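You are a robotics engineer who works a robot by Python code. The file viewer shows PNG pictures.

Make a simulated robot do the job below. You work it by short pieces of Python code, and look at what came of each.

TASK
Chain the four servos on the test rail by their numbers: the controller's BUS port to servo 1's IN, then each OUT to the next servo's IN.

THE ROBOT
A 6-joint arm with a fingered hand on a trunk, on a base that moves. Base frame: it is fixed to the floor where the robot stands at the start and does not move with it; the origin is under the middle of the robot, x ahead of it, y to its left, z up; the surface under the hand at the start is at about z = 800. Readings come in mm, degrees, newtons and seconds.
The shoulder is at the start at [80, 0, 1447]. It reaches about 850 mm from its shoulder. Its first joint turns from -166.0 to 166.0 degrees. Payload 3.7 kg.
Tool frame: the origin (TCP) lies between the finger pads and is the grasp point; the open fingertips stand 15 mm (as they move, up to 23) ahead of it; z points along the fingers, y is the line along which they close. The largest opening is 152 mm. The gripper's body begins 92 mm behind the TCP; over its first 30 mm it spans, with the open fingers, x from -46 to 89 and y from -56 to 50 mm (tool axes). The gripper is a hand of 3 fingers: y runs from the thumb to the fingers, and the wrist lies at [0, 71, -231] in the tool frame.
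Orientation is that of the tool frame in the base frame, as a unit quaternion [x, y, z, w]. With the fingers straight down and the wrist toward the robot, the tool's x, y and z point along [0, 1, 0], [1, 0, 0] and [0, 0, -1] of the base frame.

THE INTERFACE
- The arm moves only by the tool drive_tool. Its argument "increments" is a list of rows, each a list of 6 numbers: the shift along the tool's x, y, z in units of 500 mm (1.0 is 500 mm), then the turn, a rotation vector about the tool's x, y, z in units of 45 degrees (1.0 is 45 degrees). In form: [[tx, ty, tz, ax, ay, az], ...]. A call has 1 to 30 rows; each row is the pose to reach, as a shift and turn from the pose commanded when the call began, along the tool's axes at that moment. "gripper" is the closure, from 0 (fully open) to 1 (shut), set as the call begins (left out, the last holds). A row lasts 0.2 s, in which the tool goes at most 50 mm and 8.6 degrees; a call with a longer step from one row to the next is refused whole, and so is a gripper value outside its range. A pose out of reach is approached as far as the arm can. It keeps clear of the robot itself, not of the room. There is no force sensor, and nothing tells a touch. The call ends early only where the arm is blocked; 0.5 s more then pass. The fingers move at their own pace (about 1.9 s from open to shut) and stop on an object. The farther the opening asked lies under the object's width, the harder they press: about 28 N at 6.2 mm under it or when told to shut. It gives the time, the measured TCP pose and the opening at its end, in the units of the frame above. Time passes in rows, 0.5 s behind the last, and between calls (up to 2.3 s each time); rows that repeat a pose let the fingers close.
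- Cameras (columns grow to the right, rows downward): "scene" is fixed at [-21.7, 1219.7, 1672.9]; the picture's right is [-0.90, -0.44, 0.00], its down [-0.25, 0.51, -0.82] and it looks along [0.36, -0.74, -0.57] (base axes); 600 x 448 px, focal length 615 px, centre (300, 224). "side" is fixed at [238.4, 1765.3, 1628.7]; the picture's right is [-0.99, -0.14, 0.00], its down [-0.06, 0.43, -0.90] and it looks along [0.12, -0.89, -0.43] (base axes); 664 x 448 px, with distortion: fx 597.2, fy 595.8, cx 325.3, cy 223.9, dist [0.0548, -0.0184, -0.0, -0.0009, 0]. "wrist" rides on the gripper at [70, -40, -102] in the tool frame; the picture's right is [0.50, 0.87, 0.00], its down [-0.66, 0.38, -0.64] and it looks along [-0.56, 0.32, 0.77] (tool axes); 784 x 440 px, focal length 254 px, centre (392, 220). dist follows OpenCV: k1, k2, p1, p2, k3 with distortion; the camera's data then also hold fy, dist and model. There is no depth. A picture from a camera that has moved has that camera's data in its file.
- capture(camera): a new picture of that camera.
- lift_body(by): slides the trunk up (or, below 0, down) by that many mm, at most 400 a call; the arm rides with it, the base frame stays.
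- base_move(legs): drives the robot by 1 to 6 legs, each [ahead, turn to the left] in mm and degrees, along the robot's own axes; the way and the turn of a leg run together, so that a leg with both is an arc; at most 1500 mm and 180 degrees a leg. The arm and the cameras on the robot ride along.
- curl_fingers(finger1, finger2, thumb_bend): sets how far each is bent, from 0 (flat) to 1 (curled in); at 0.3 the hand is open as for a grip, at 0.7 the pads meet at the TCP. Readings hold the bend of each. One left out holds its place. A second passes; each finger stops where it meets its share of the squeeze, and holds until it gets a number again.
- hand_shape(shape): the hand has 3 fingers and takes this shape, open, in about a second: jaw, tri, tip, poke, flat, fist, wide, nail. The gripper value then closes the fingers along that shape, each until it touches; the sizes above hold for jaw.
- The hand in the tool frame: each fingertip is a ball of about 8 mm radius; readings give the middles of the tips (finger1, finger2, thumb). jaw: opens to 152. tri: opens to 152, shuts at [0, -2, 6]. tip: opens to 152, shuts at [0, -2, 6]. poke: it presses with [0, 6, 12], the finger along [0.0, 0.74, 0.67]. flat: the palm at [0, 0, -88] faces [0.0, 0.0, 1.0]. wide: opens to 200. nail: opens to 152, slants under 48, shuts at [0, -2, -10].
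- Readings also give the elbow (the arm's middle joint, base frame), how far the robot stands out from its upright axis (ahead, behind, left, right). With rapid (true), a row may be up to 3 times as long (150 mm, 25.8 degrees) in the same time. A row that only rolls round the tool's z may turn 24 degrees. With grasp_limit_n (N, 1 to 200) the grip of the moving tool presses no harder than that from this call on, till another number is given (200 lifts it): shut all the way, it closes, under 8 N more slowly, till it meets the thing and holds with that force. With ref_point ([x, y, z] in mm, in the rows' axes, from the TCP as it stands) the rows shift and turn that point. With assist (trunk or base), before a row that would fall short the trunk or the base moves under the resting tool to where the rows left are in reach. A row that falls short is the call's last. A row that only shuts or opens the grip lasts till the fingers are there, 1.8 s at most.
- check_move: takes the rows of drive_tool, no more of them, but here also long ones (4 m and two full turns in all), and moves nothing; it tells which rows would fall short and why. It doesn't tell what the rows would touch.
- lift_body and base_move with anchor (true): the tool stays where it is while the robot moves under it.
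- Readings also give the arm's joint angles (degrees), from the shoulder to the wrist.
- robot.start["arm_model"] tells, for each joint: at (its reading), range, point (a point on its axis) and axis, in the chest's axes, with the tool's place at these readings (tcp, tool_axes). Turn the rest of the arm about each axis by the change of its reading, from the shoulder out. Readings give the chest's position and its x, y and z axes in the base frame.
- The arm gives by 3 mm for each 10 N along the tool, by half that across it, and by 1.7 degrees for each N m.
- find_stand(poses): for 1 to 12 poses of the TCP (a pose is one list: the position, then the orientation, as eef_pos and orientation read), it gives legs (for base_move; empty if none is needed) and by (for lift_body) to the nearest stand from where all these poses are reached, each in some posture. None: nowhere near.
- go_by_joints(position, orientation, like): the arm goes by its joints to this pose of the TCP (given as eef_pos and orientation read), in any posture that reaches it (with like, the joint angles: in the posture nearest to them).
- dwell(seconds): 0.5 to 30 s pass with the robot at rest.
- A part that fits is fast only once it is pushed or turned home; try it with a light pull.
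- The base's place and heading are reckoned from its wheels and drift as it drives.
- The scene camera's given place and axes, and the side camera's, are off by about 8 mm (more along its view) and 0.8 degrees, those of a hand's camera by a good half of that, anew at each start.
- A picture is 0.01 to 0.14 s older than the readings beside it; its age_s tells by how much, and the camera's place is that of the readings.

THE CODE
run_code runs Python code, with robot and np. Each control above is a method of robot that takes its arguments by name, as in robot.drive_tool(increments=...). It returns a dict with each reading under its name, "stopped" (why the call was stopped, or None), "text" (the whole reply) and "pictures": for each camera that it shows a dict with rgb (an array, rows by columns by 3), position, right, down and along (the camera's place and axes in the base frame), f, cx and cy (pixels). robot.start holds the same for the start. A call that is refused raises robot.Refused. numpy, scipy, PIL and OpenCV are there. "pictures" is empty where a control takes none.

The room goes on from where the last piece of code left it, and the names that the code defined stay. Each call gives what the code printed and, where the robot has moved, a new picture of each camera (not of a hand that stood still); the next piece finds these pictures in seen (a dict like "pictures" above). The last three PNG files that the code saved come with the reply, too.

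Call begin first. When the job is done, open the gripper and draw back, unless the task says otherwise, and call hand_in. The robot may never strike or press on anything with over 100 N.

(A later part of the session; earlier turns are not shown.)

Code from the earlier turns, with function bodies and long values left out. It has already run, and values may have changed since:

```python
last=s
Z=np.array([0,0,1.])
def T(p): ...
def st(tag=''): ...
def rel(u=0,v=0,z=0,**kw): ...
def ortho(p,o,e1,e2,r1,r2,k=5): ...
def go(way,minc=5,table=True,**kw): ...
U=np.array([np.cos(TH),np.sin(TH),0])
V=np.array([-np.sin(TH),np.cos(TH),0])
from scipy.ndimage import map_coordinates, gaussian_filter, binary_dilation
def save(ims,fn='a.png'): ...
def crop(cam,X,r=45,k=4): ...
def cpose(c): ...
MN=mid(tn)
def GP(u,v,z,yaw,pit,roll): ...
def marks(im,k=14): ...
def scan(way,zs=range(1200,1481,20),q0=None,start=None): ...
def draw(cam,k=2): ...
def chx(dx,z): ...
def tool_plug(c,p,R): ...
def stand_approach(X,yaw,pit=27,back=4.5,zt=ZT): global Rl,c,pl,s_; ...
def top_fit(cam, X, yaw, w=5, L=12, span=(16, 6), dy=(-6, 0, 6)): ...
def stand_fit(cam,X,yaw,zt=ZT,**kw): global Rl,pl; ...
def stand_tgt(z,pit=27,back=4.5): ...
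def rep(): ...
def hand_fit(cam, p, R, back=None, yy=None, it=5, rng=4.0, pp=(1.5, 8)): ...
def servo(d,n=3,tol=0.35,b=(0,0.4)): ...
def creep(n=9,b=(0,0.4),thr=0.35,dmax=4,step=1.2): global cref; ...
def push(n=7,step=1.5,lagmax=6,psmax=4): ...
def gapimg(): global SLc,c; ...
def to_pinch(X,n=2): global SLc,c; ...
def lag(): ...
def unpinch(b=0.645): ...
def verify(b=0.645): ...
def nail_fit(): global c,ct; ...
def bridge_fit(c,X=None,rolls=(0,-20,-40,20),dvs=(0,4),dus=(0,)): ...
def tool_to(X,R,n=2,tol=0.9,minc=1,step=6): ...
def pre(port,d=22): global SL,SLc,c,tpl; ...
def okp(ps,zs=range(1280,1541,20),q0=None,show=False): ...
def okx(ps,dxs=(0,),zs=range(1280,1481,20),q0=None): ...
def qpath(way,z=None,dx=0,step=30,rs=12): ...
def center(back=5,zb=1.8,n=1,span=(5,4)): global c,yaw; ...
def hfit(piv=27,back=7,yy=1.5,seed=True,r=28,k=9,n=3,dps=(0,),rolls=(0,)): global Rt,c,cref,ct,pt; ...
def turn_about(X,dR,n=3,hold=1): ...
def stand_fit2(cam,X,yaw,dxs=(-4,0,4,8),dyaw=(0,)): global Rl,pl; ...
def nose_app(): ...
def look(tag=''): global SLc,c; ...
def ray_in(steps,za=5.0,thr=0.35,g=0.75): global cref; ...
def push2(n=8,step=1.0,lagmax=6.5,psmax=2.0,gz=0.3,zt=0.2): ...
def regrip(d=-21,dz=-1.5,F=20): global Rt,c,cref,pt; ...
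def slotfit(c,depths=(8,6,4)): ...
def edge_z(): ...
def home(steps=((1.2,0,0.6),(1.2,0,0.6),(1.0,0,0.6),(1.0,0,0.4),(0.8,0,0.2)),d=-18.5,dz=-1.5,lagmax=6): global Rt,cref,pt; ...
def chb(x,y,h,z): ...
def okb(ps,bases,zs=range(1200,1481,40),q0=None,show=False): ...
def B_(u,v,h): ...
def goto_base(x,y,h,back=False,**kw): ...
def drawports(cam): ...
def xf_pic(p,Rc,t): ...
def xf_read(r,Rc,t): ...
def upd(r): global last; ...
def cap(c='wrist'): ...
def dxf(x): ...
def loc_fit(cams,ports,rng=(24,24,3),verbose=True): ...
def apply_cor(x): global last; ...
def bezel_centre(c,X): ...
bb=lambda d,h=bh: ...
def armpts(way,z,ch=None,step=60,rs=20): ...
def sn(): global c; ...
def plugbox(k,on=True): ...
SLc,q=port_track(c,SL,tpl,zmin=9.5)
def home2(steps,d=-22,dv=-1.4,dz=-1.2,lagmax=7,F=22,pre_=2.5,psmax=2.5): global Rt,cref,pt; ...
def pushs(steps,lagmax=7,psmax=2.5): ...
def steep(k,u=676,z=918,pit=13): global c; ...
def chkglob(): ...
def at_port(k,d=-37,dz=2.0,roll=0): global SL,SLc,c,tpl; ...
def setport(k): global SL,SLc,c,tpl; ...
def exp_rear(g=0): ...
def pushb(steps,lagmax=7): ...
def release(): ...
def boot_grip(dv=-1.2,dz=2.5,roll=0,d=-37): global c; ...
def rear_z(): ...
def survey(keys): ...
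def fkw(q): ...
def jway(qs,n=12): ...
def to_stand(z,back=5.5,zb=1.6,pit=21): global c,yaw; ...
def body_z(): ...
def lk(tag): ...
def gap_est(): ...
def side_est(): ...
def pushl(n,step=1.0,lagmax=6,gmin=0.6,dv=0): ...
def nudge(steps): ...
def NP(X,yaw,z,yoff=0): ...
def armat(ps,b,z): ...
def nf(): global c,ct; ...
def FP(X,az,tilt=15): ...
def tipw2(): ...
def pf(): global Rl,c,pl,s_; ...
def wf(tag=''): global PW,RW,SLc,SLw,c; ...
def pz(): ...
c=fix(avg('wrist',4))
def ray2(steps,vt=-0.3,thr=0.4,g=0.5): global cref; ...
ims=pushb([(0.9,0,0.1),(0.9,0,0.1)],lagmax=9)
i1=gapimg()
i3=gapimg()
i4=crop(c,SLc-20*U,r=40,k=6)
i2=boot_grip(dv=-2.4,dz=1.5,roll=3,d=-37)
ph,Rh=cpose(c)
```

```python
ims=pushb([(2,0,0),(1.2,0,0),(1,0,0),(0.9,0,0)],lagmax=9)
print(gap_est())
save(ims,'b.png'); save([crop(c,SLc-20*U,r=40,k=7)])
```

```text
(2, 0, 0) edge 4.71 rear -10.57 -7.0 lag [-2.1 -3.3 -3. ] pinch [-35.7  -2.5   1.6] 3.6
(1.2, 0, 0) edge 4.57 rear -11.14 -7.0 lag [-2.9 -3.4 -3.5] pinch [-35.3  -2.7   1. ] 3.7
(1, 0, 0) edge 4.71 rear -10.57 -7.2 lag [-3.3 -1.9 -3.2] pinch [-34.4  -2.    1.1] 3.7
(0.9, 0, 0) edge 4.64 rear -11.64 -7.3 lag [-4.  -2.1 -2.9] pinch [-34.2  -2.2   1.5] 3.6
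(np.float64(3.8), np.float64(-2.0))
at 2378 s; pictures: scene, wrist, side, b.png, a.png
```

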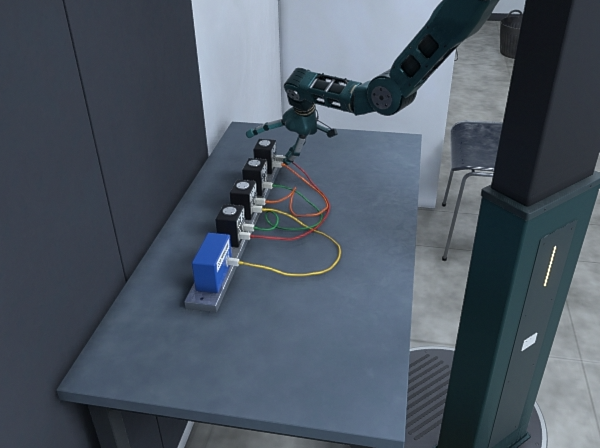

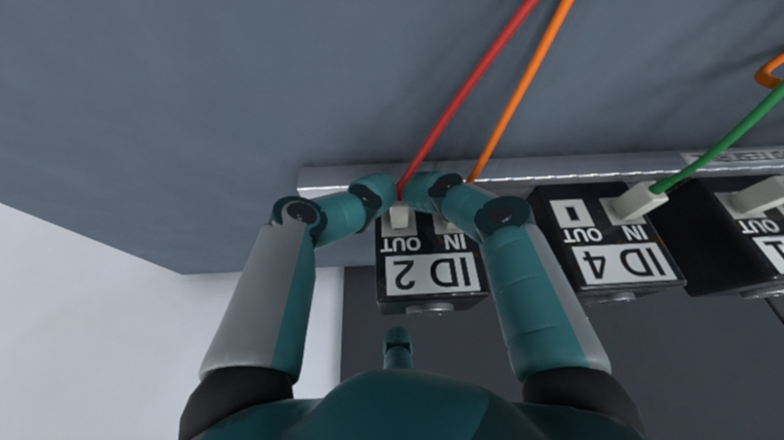

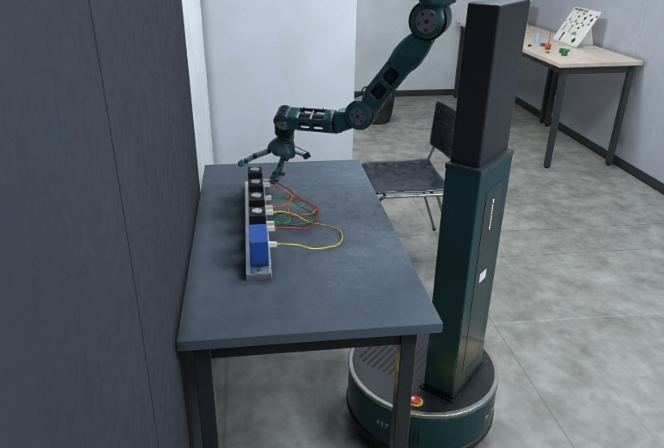

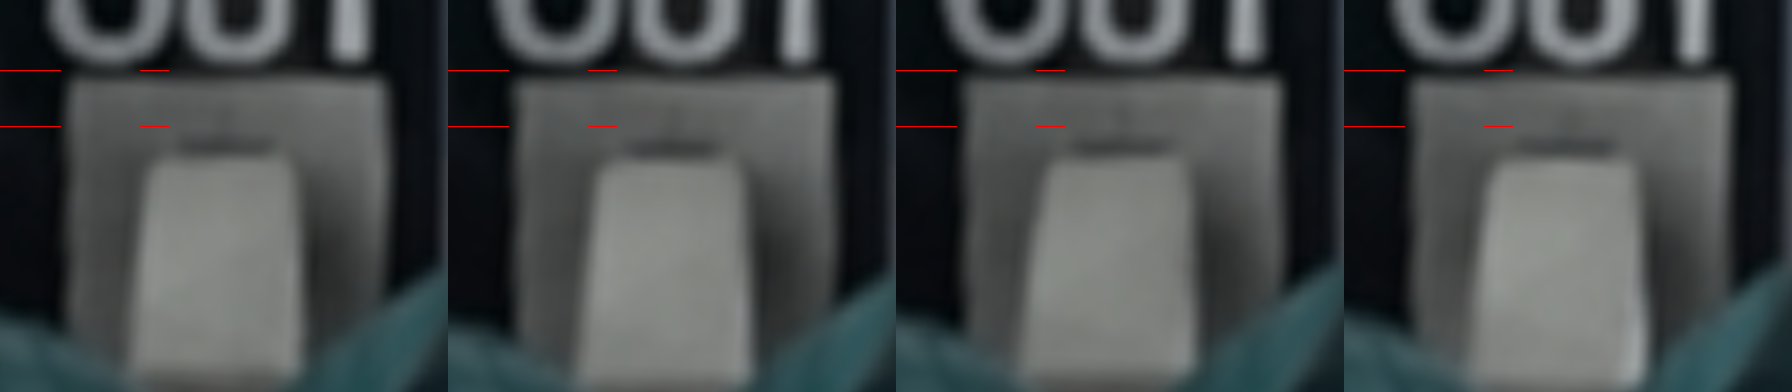

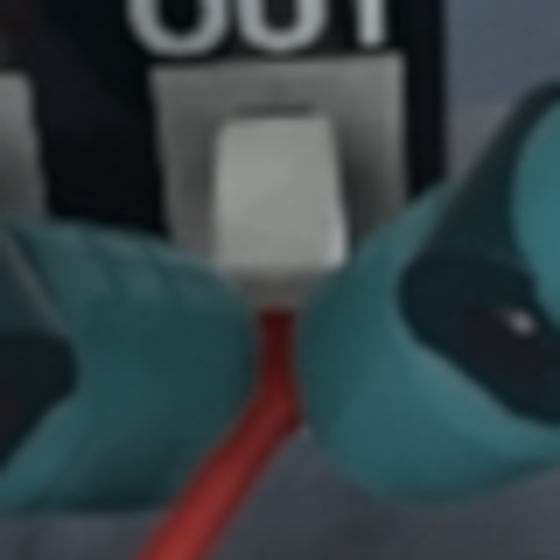

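```python
ims=pushb([(0.3,-0.8,0.8),(0.7,-0.3,0.2)],lagmax=9)
print(gap_est(),T(c['position']-SLc))
save(ims,'b.png'); save([crop(c,SLc-20*U,r=40,k=7)])
```

```text
(0.3, -0.8, 0.8) edge 4.93 rear -10.07 -7.5 lag [-5.2 -2.4 -3.3] pinch [-35.2  -2.2   2.9] 3.8
(0.7, -0.3, 0.2) edge 5.0 rear -9.86 -7.5 lag [-5.4 -1.9 -3.6] pinch [-35.1  -3.2   3.1] 4.2
(np.float64(3.6), np.float64(0.6)) [-147.17   -9.17   79.78]
at 2380 s; pictures: scene, wrist, side, b.png, a.png
```

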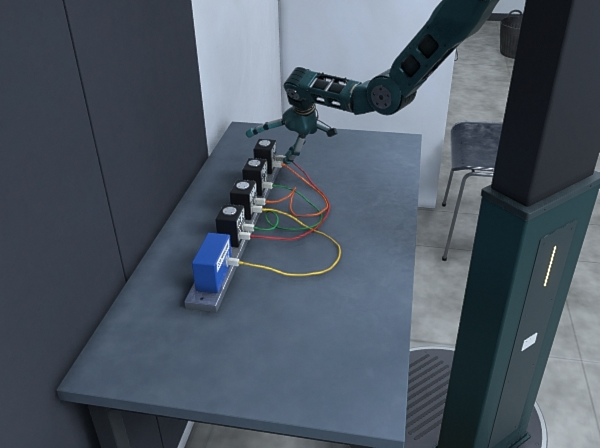

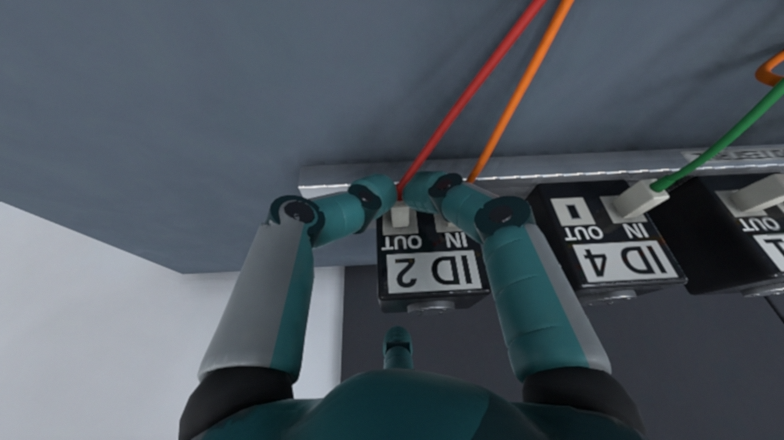

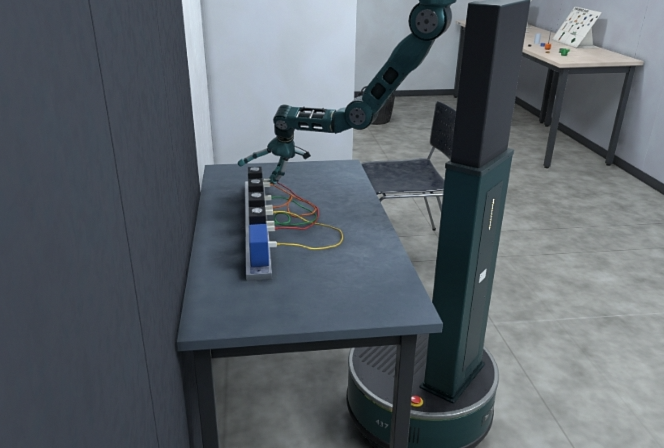

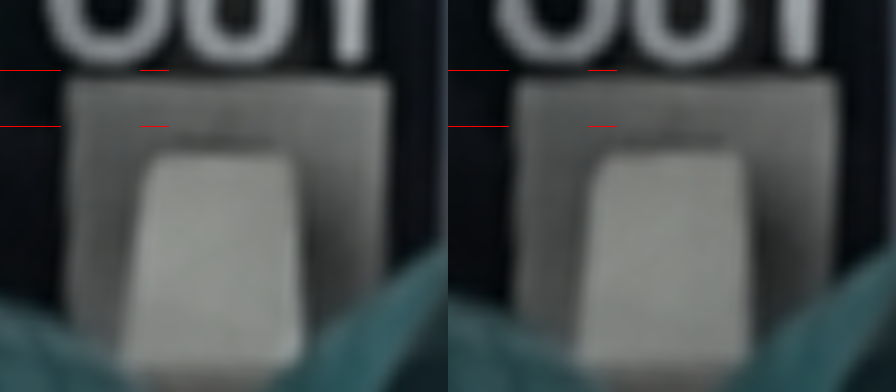

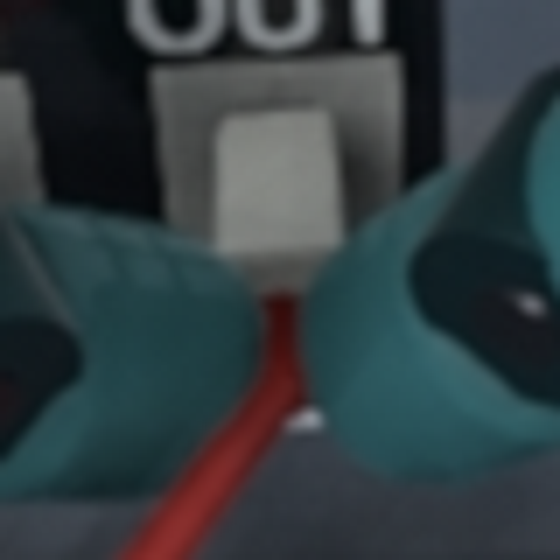

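```python
def rear_v(zz=None):
    # lateral centre of plug top near its rear, corrected for parallax
    g=ortho(c,SLc,-V,-Z,(-16,16),(-16,24),k=14).astype(float)
    cam=T(c['position']-SLc); out=[]
    for z in (3.0,-4.0):
        y=int((16-z)*14); pr=gaussian_filter(g[y-8:y+8].mean((0,2)),2); d=np.gradient(pr); x=np.arange(len(pr))/14-16
        m=(x>-9.5)&(x<-2); a=x[m][np.argmax(d[m])]; m=(x>2)&(x<9.5); b=x[m][np.argmin(d[m])]
        # depth of this row on the plug top
        t=(cam[2]-6.8)/(cam[2]-z); u=cam[0]+t*(0-cam[0]); v=cam[1]+t*(-(a+b)/2-cam[1])
        out.append((round(u,1),round(v,2),round((b-a)*t,1)))
    return out
print(rear_v())
ims=[]
for s in [(0,0.9,0),(0,0.9,-0.2),(0.3,0.6,0)]:
    ims+=pushb([s],lagmax=9); print('   ',rear_v(),gap_est())
    if last['opening']>6: break
save(ims,'b.png'); save([crop(c,SLc-20*U,r=40,k=7)])
```

```text
[(np.float64(-7.3), np.float64(-0.32), np.float64(10.0)), (np.float64(-19.0), np.float64(-0.75), np.float64(10.3))]
(0, 0.9, 0) edge 5.5 rear -8.93 -7.7 lag [-5.2 -1.5 -3. ] pinch [-34.5  -1.8   3.7] 4.2
    [(np.float64(-7.2), np.float64(0.02), np.float64(10.3)), (np.float64(-18.8), np.float64(-0.22), np.float64(10.9))] (np.float64(2.9), np.float64(1.4))
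(0, 0.9, -0.2) edge 5.43 rear -9.07 -7.7 lag [-5.2 -2.3 -3. ] pinch [-34.5  -1.6   3.6] 4.2
    [(np.float64(-7.2), np.float64(0.03), np.float64(10.1)), (np.float64(-18.8), np.float64(-0.16), np.float64(10.6))] (np.float64(3.0), np.float64(1.3))
(0.3, 0.6, 0) edge 5.43 rear -9.43 -7.8 lag [-4.7 -2.3 -2.1] pinch [-34.8  -0.8   4.1] 4.3
    [(np.float64(-7.2), np.float64(0.2), np.float64(10.1)), (np.float64(-18.7), np.float64(0.2), np.float64(11.0))] (np.float64(2.8), np.float64(0.8))
at 2382 s; pictures: scene, wrist, side, b.png, a.png
```

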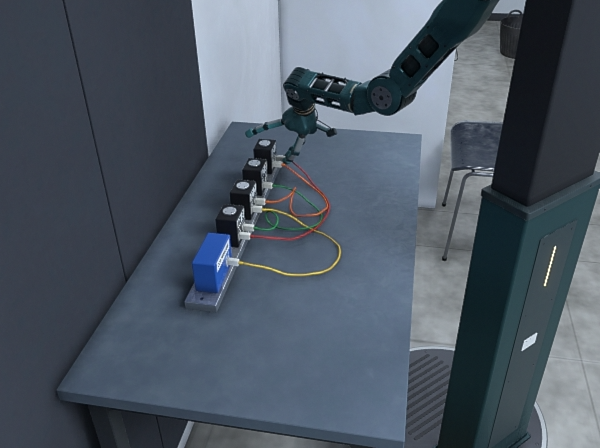

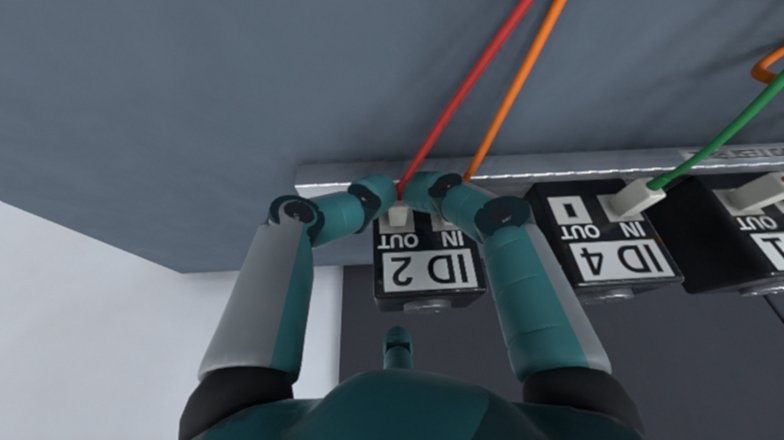

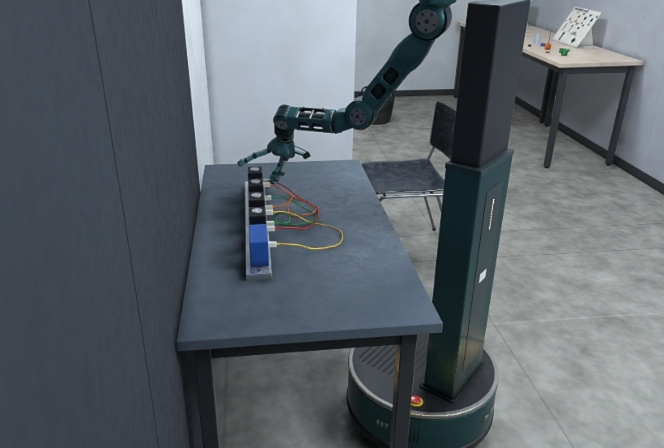

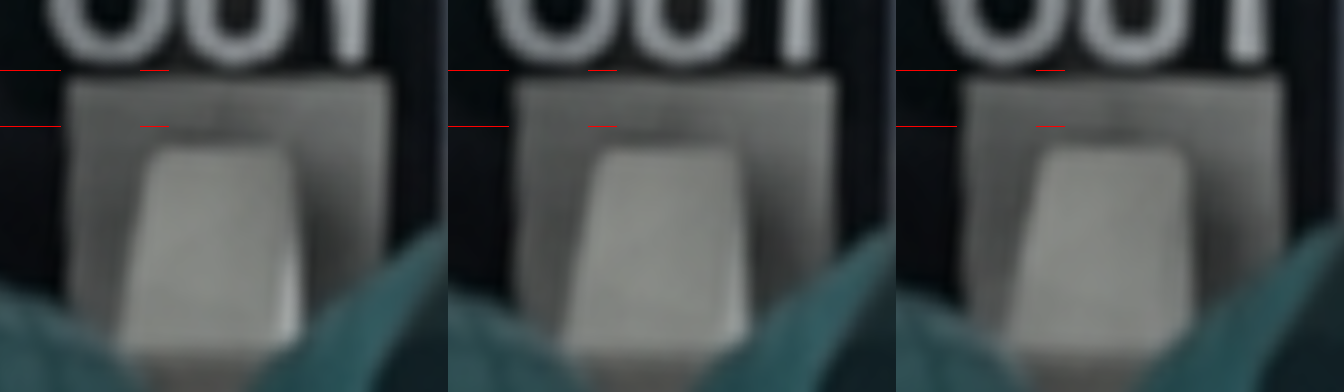

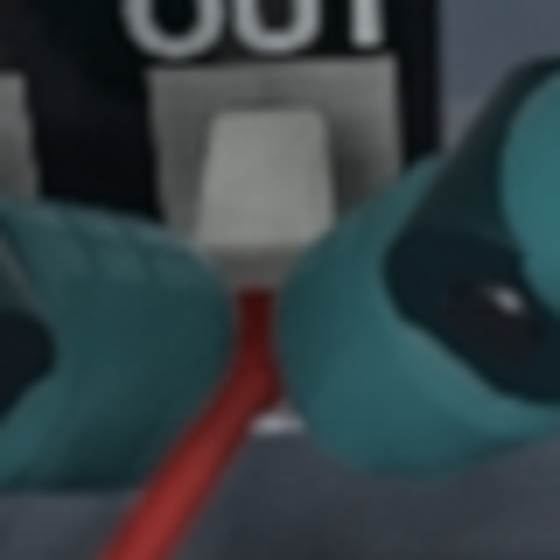

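```python
ims=[]
for s in [(0.3,-0.4,-0.9),(0.6,0,-0.3),(0.5,0,0)]:
    ims+=pushb([s],lagmax=9); print('   ',np.array(rear_v()).ravel(),gap_est())
    if last['opening']>6: break
save(ims,'b.png'); save([crop(c,SLc-20*U,r=40,k=7)])
```

```text
(0.3, -0.4, -0.9) edge 4.86 rear -11.21 -7.4 lag [-5.6 -2.5 -3. ] pinch [-34.4  -1.1   2.1] 4.3
    [ -7.3    0.27   9.9  -19.1   -0.07  10.9 ] (np.float64(3.1), np.float64(-2.0))
(0.6, 0, -0.3) edge 4.57 rear -12.14 -7.3 lag [-6.1 -3.2 -3.8] pinch [-34.5  -2.    1.2] 4.4
    [ -7.4   -0.03   9.9  -19.3   -0.38  10.4 ] (np.float64(3.3), np.float64(-3.4))
(0.5, 0, 0) edge 4.57 rear -12.14 -7.3 lag [-6.6 -3.2 -3.7] pinch [-34.5  -2.    1.2] 4.4
    [ -7.4   -0.07   9.8  -19.3   -0.38  10.4 ] (np.float64(3.3), np.float64(-3.4))
at 2384 s; pictures: scene, wrist, side, b.png, a.png
```

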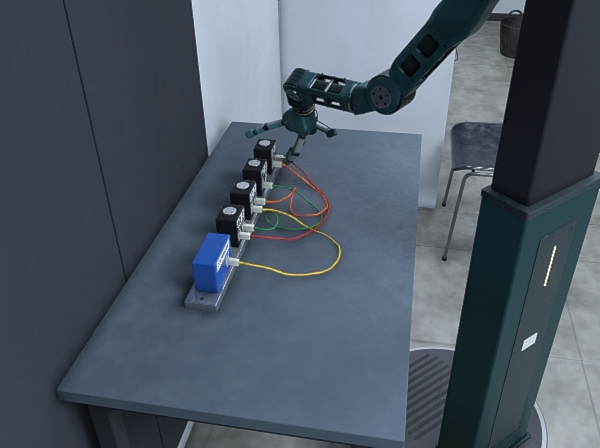

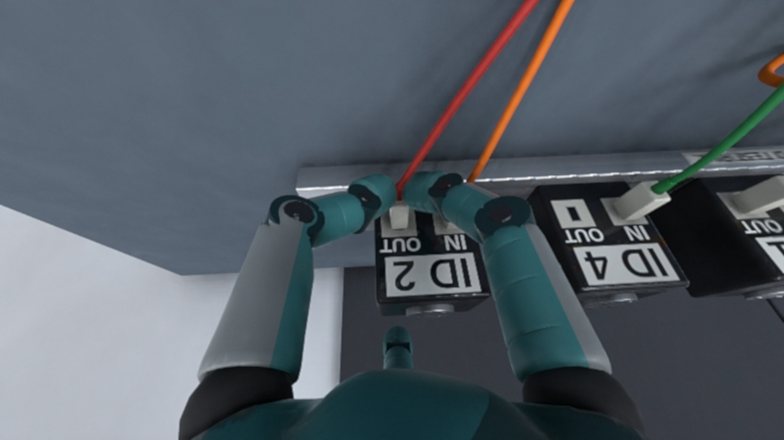

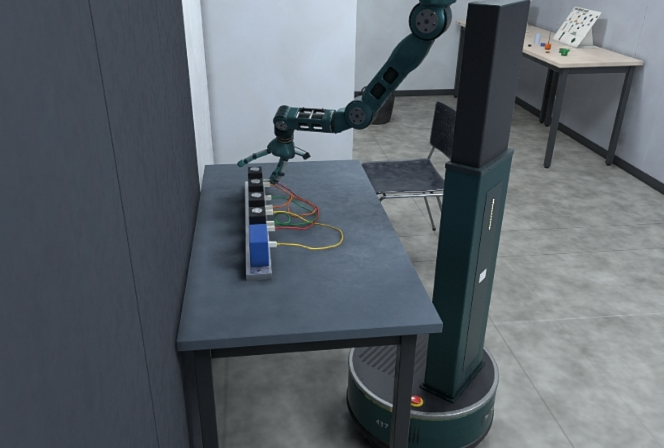

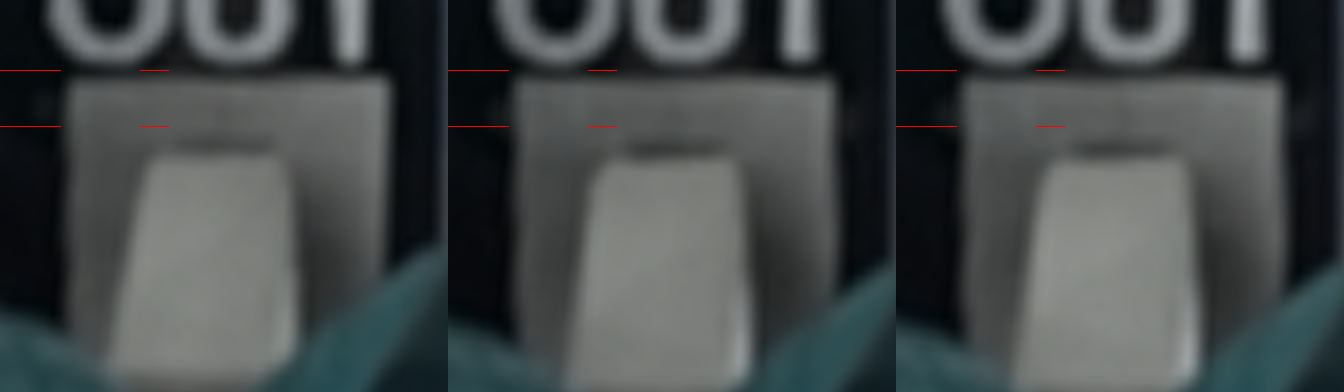

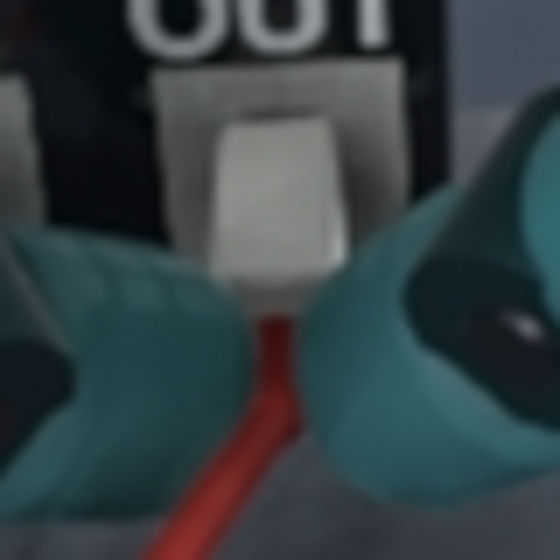

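```python
ims=[]
for s in [(0,0.3,0.7),(0,0.2,0.5),(0.3,0,0.3)]:
    ims+=pushb([s],lagmax=9); print('   ',np.array(rear_v()).ravel(),gap_est())
    if last['opening']>6 or gap_est()[1]>1.5: break
save(ims,'b.png'); save([crop(c,SLc-20*U,r=40,k=7)])
```

```text
(0, 0.3, 0.7) edge 5.0 rear -10.93 -7.4 lag [-5.9 -2.6 -3.2] pinch [-33.8  -1.1   2. ] 4.4
    [ -7.3    0.21   9.9  -19.1   -0.15  10.9 ] (np.float64(2.9), np.float64(-1.8))
(0, 0.2, 0.5) edge 5.29 rear -9.93 -7.7 lag [-5.9 -2.6 -3.6] pinch [-34.5  -1.2   3.4] 4.4
    [ -7.2    0.21  10.1  -18.8   -0.08  11.  ] (np.float64(2.9), np.float64(0.0))
(0.3, 0, 0.3) edge 5.43 rear -9.93 -7.7 lag [-6.1 -2.6 -3.8] pinch [-34.5  -1.2   3.5] 4.4
    [ -7.2    0.21  10.1  -18.7   -0.12  11.1 ] (np.float64(2.5), np.float64(-0.4))
at 2386 s; pictures: scene, wrist, side, b.png, a.png
```

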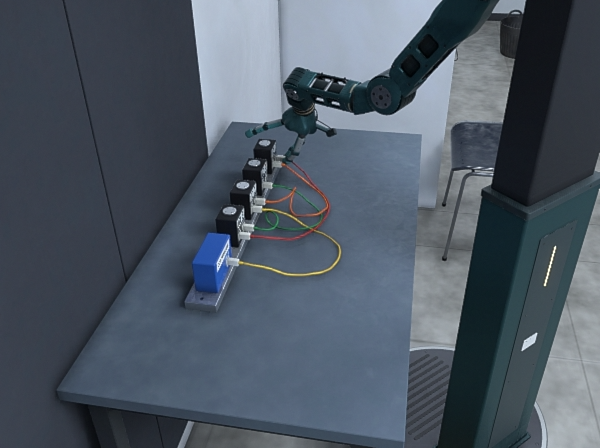

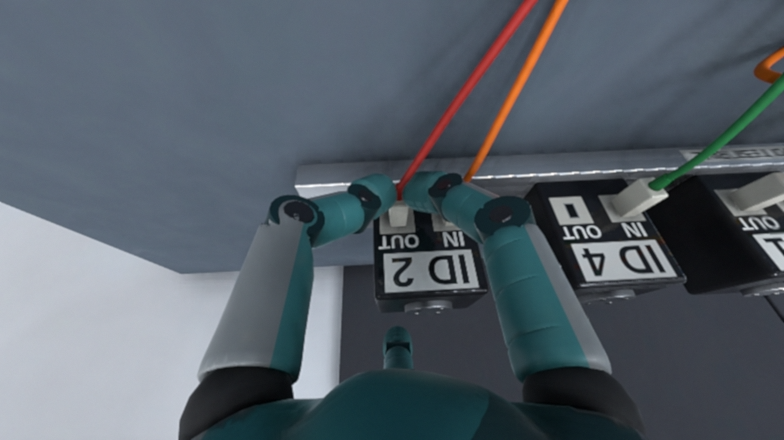

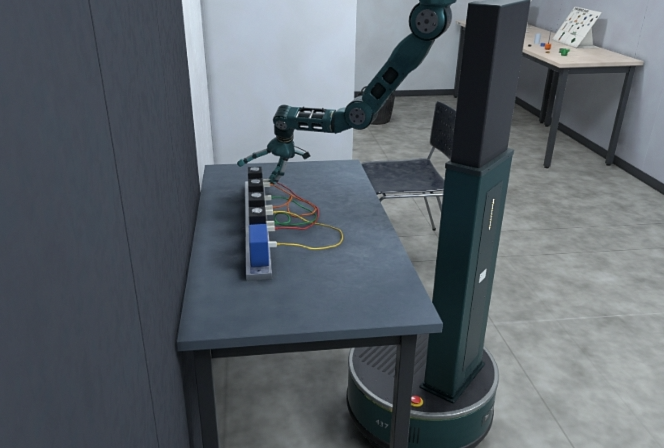

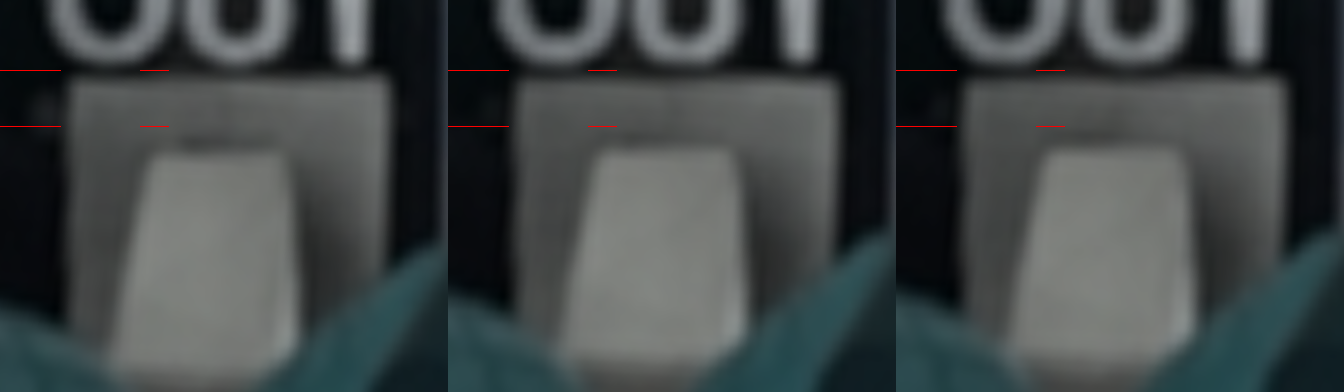

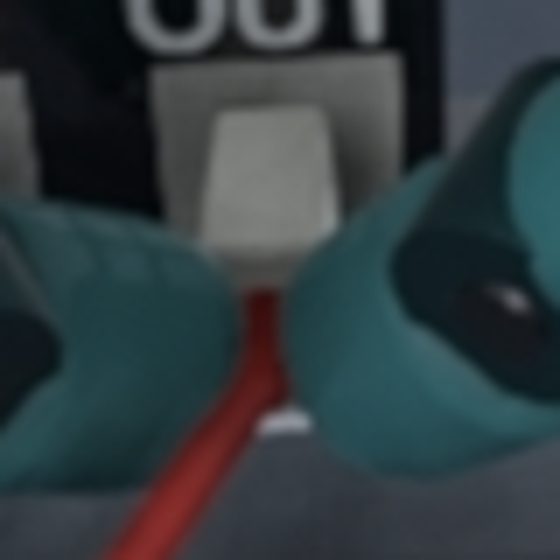

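```python
ims=[]
for s in [(0.6,0,0),(0.6,0,0),(0.6,0,0)]:
    ims+=pushb([s],lagmax=9); print('   ',np.array(rear_v()).ravel(),gap_est())
    ph,Rh=cpose(c); pu=T(ph+Rh@MN-SLc)[0]
    if last['opening']>5.5 or abs(gap_est()[1])>1.8 or pu>-32: break
save(ims,'b.png'); save([crop(c,SLc-20*U,r=40,k=7)])
```

```text
(0.6, 0, 0) edge 5.21 rear -10.43 -7.7 lag [-6.4 -2.2 -3.6] pinch [-33.2  -0.5   2.3] 4.3
    [ -7.2    0.32   9.9  -18.8    0.32  10.9 ] (np.float64(2.8), np.float64(-0.9))
(0.6, 0, 0) edge 5.29 rear -10.21 -7.7 lag [-7.  -2.3 -3.5] pinch [-33.1  -0.7   2.4] 4.3
    [ -7.2    0.24  10.   -18.8    0.24  10.9 ] (np.float64(2.7), np.float64(-0.6))
(0.6, 0, 0) edge 5.79 rear -9.64 -7.9 lag [-6.6 -2.9 -3.9] pinch [-32.8  -0.8   2.8] 4.3
    [ -7.2    0.26  10.3  -18.6    0.16  11.  ] (np.float64(1.7), np.float64(-0.6))
at 2388 s; pictures: scene, wrist, side, b.png, a.png
```

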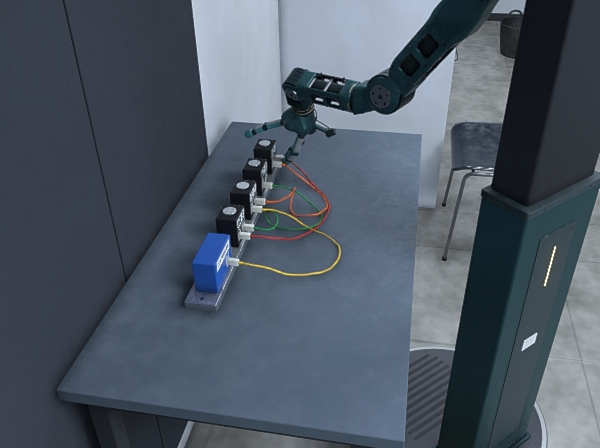

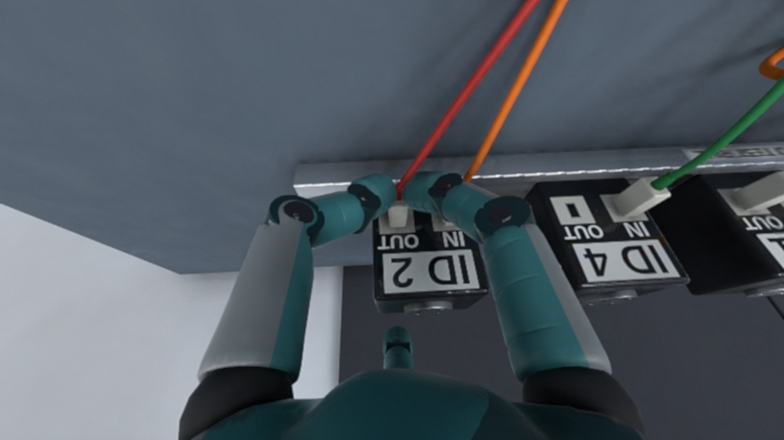

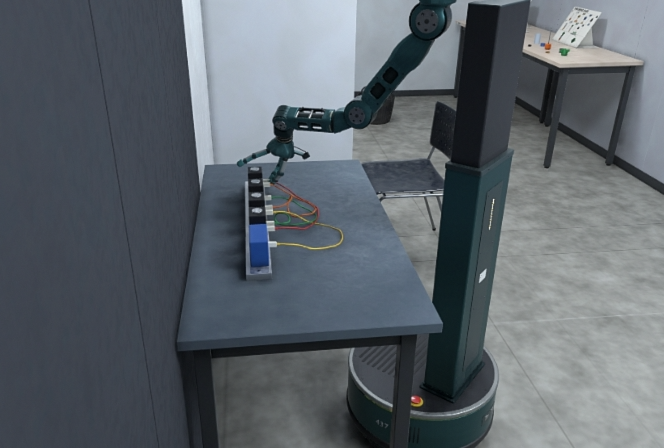

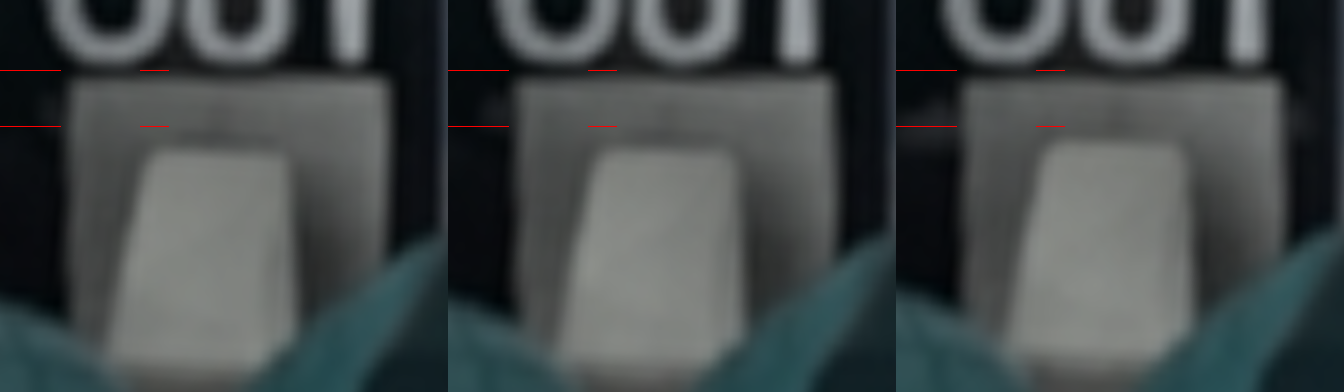

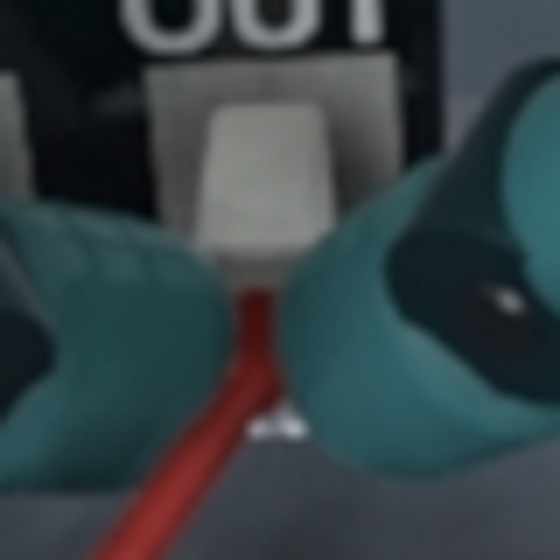

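```python
ims=[]
for s in [(0.6,0,0.15),(0.6,0,0),(0.6,0,0)]:
    ims+=pushb([s],lagmax=9); print('   ',np.array(rear_v()).ravel(),gap_est())
    ph,Rh=cpose(c); pu=T(ph+Rh@MN-SLc)[0]
    if last['opening']>5.5 or abs(gap_est()[1])>1.8 or pu>-30: break
save(ims,'b.png'); save([crop(c,SLc-20*U,r=40,k=7)])
```

```text
(0.6, 0, 0.15) edge 5.93 rear -9.36 -7.9 lag [-6.9 -2.9 -3.9] pinch [-32.5  -0.7   2.9] 4.3
    [ -7.1    0.26  10.3  -18.6    0.2   10.9 ] (np.float64(1.5), np.float64(-0.3))
(0.6, 0, 0) edge 6.43 rear -8.57 -8.0 lag [-7.  -2.9 -3.6] pinch [-31.7  -0.9   3.2] 4.3
    [ -7.1    0.13  10.3  -18.5    0.03  10.9 ] (np.float64(0.6), np.float64(0.0))
(0.6, 0, 0) edge 6.64 rear -7.93 -8.1 lag [-7.3 -3.1 -3.2] pinch [-31.4  -1.1   3.6] 4.4
    [ -7.     0.02  10.3  -18.3   -0.09  11.  ] (np.float64(0.5), np.float64(1.0))
at 2390 s; pictures: scene, wrist, side, b.png, a.png
```

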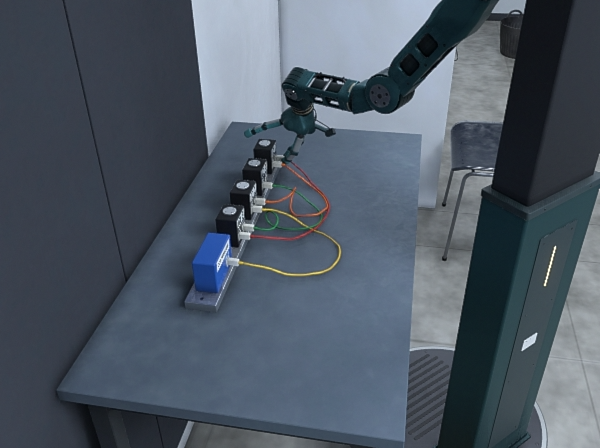

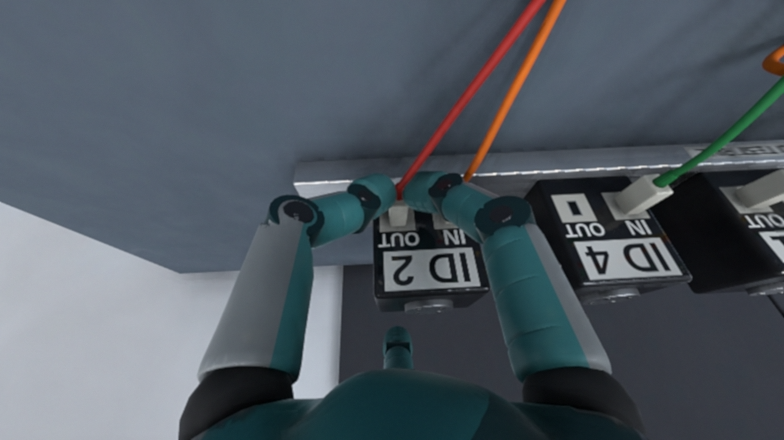

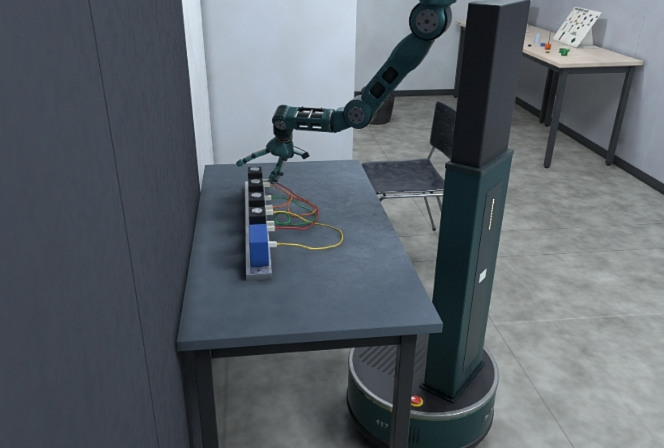

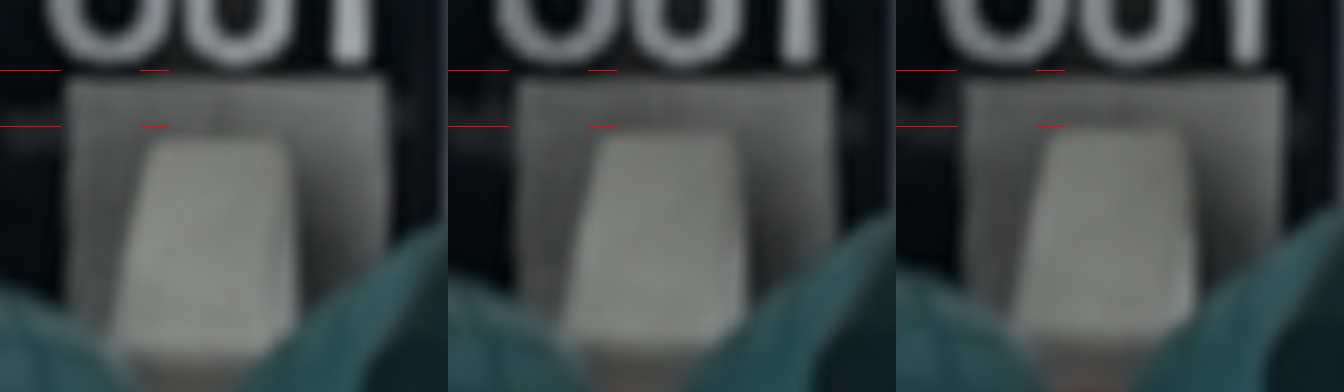

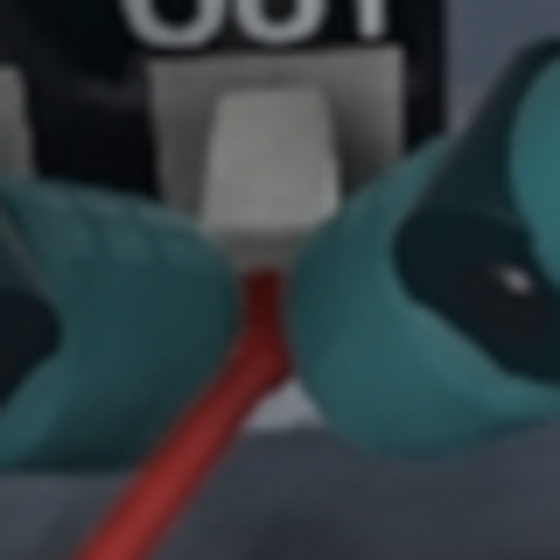

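```python
ims=[]
for s in [(0.6,0,-0.2),(0.6,0,-0.1),(0.5,0,0)]:
    ims+=pushb([s],lagmax=9.5); print('   ',np.array(rear_v()).ravel(),gap_est())
    ph,Rh=cpose(c); pu=T(ph+Rh@MN-SLc)[0]
    if last['opening']>5.5 or abs(gap_est()[1])>2.2 or pu>-29: break
save(ims,'b.png'); save([crop(c,SLc-20*U,r=40,k=7)])
```

```text
(0.6, 0, -0.2) edge 6.71 rear -7.86 -8.1 lag [-7.9 -2.8 -2.6] pinch [-31.5  -1.2   3.7] 4.4
    [ -7.    -0.02  10.4  -18.3   -0.11  11.  ] (np.float64(0.3), np.float64(0.9))
(0.6, 0, -0.1) edge 6.71 rear -7.71 -8.2 lag [-7.6 -2.5 -1.8] pinch [-31.4  -1.4   3.9] 4.6
    [ -7.    -0.07  10.3  -18.3   -0.1   11.3 ] (np.float64(0.4), np.float64(1.4))
(0.5, 0, 0) edge 6.79 rear -12.57 -8.3 lag [-7.4 -2.2 -2.3] pinch [-30.3  -1.4   3.7] 5.0
    [ -7.    -0.07  10.3  -18.1   -0.14  11.2 ] (np.float64(-2.2), np.float64(-9.2))
at 2392 s; pictures: scene, wrist, side, b.png, a.png
```

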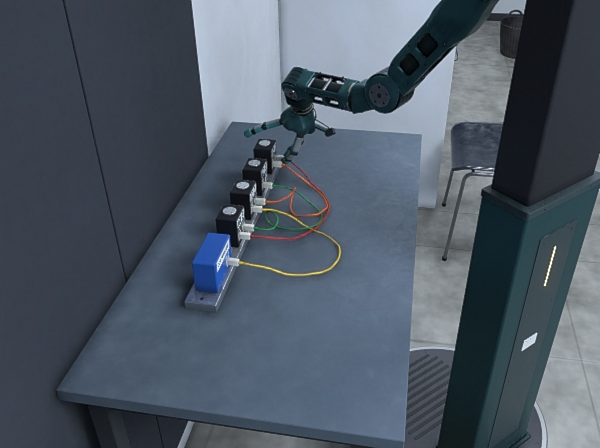

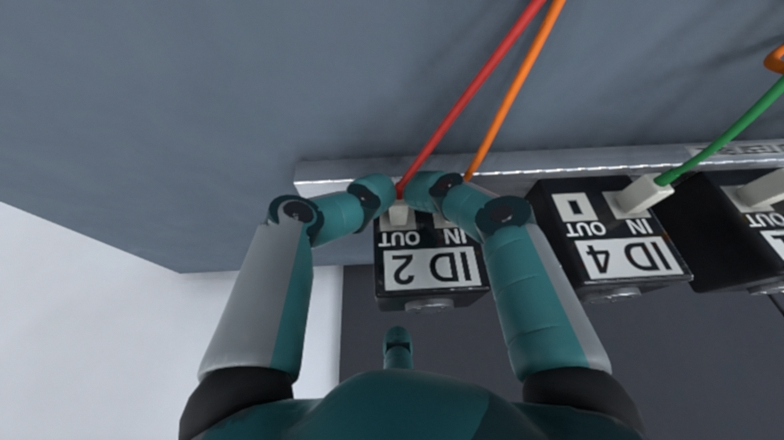

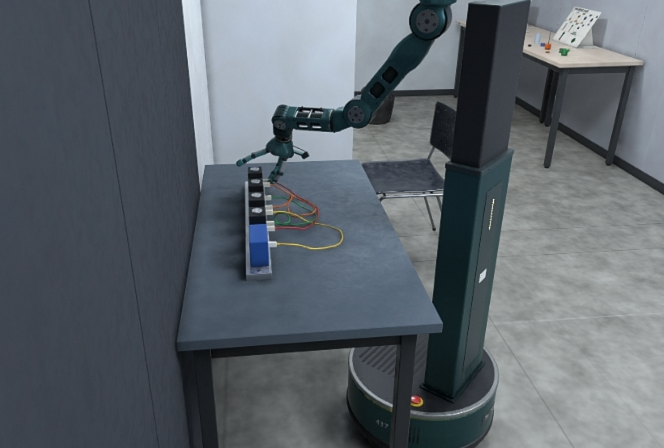

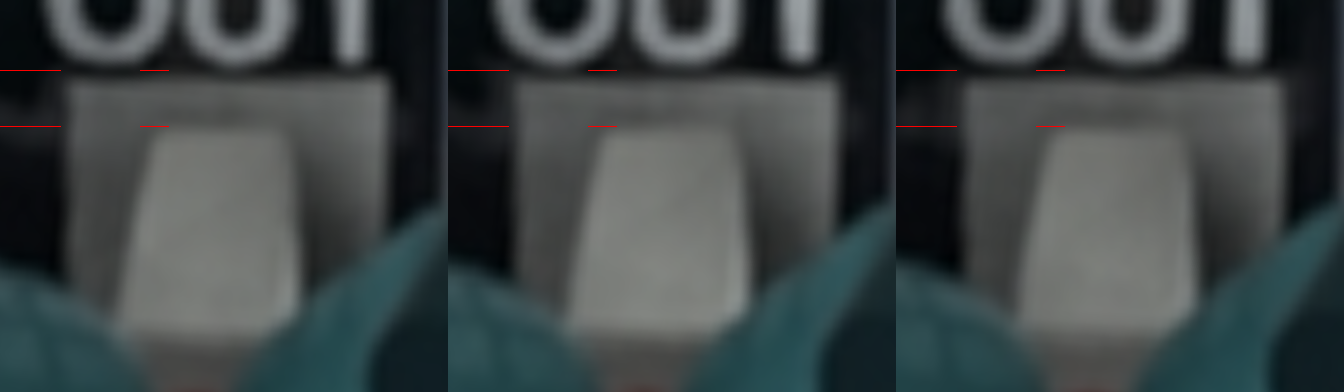

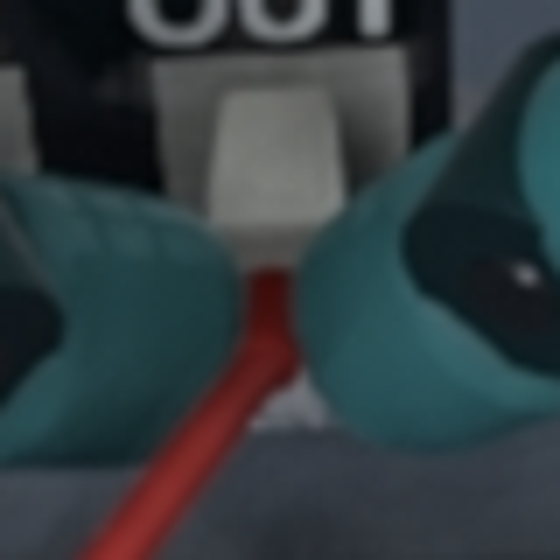

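```python
im=release(); plugbox('2out'); save([im]); st()
```

```text
bend [0.66, 0.0, 0.67] tips [[12.3, 7.6, 7.2], [-99.6, 57.7, -12.7], [0.2, -15.5, 7.0]]
bend [0.65, 0.0, 0.65] tips [[14.9, 9.3, 6.2], [-99.6, 57.7, -12.7], [-0.1, -17.7, 5.6]]
released 6.71 -8.79 -8.3 [-0.3 -1.6 -1.8]
 t 2397.7 T [ 640.54 -317.95  887.1 ] err [-1.23 -2.7  -1.64] rerr [ 0.01 -0.03 -0.23] open 15.6 q [-17.4  27.    0.   68.4 -27.9 -81.9 -79.4] chest [126.67, 26.86, 1414.7]
at 2398 s; pictures: scene, wrist, side, a.png
```

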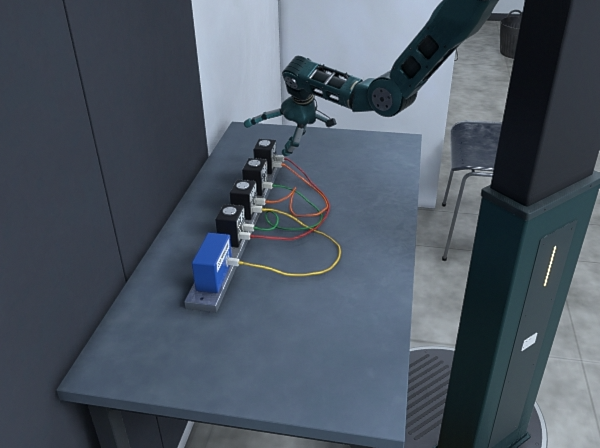

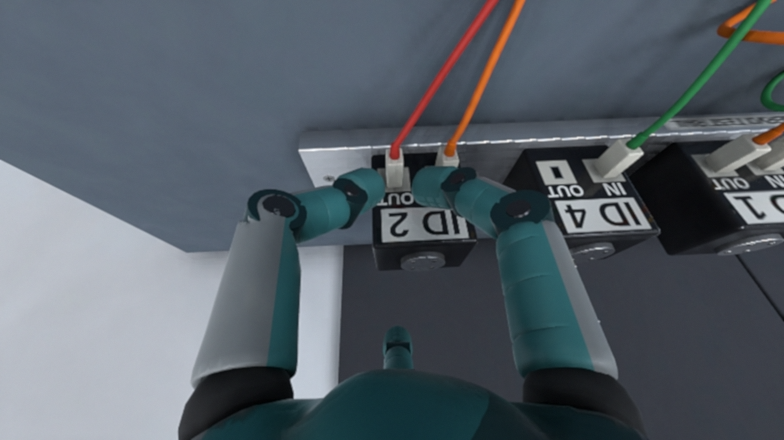

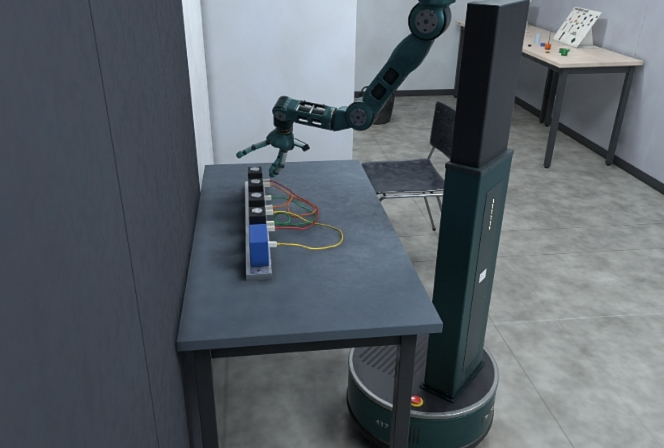

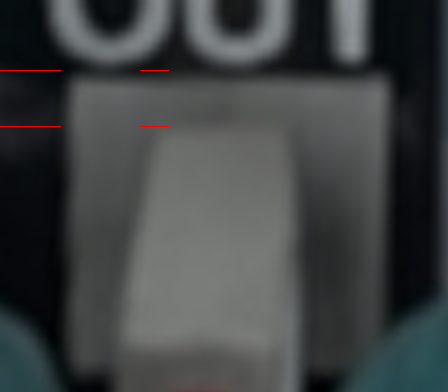

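```python
go([GP(640,-317,925,0,18,0)],step=15)
S1=survey(['2out','2in','4in']); save(S1)
```

```text
2out cam [-90.  -5. 163.] bezel top 9.89
2in cam [-91.  -5. 162.] bezel top 7.44
4in cam [-91.  -6. 164.] bezel top 10.56
at 2404 s; pictures: scene, wrist, side, a.png
```

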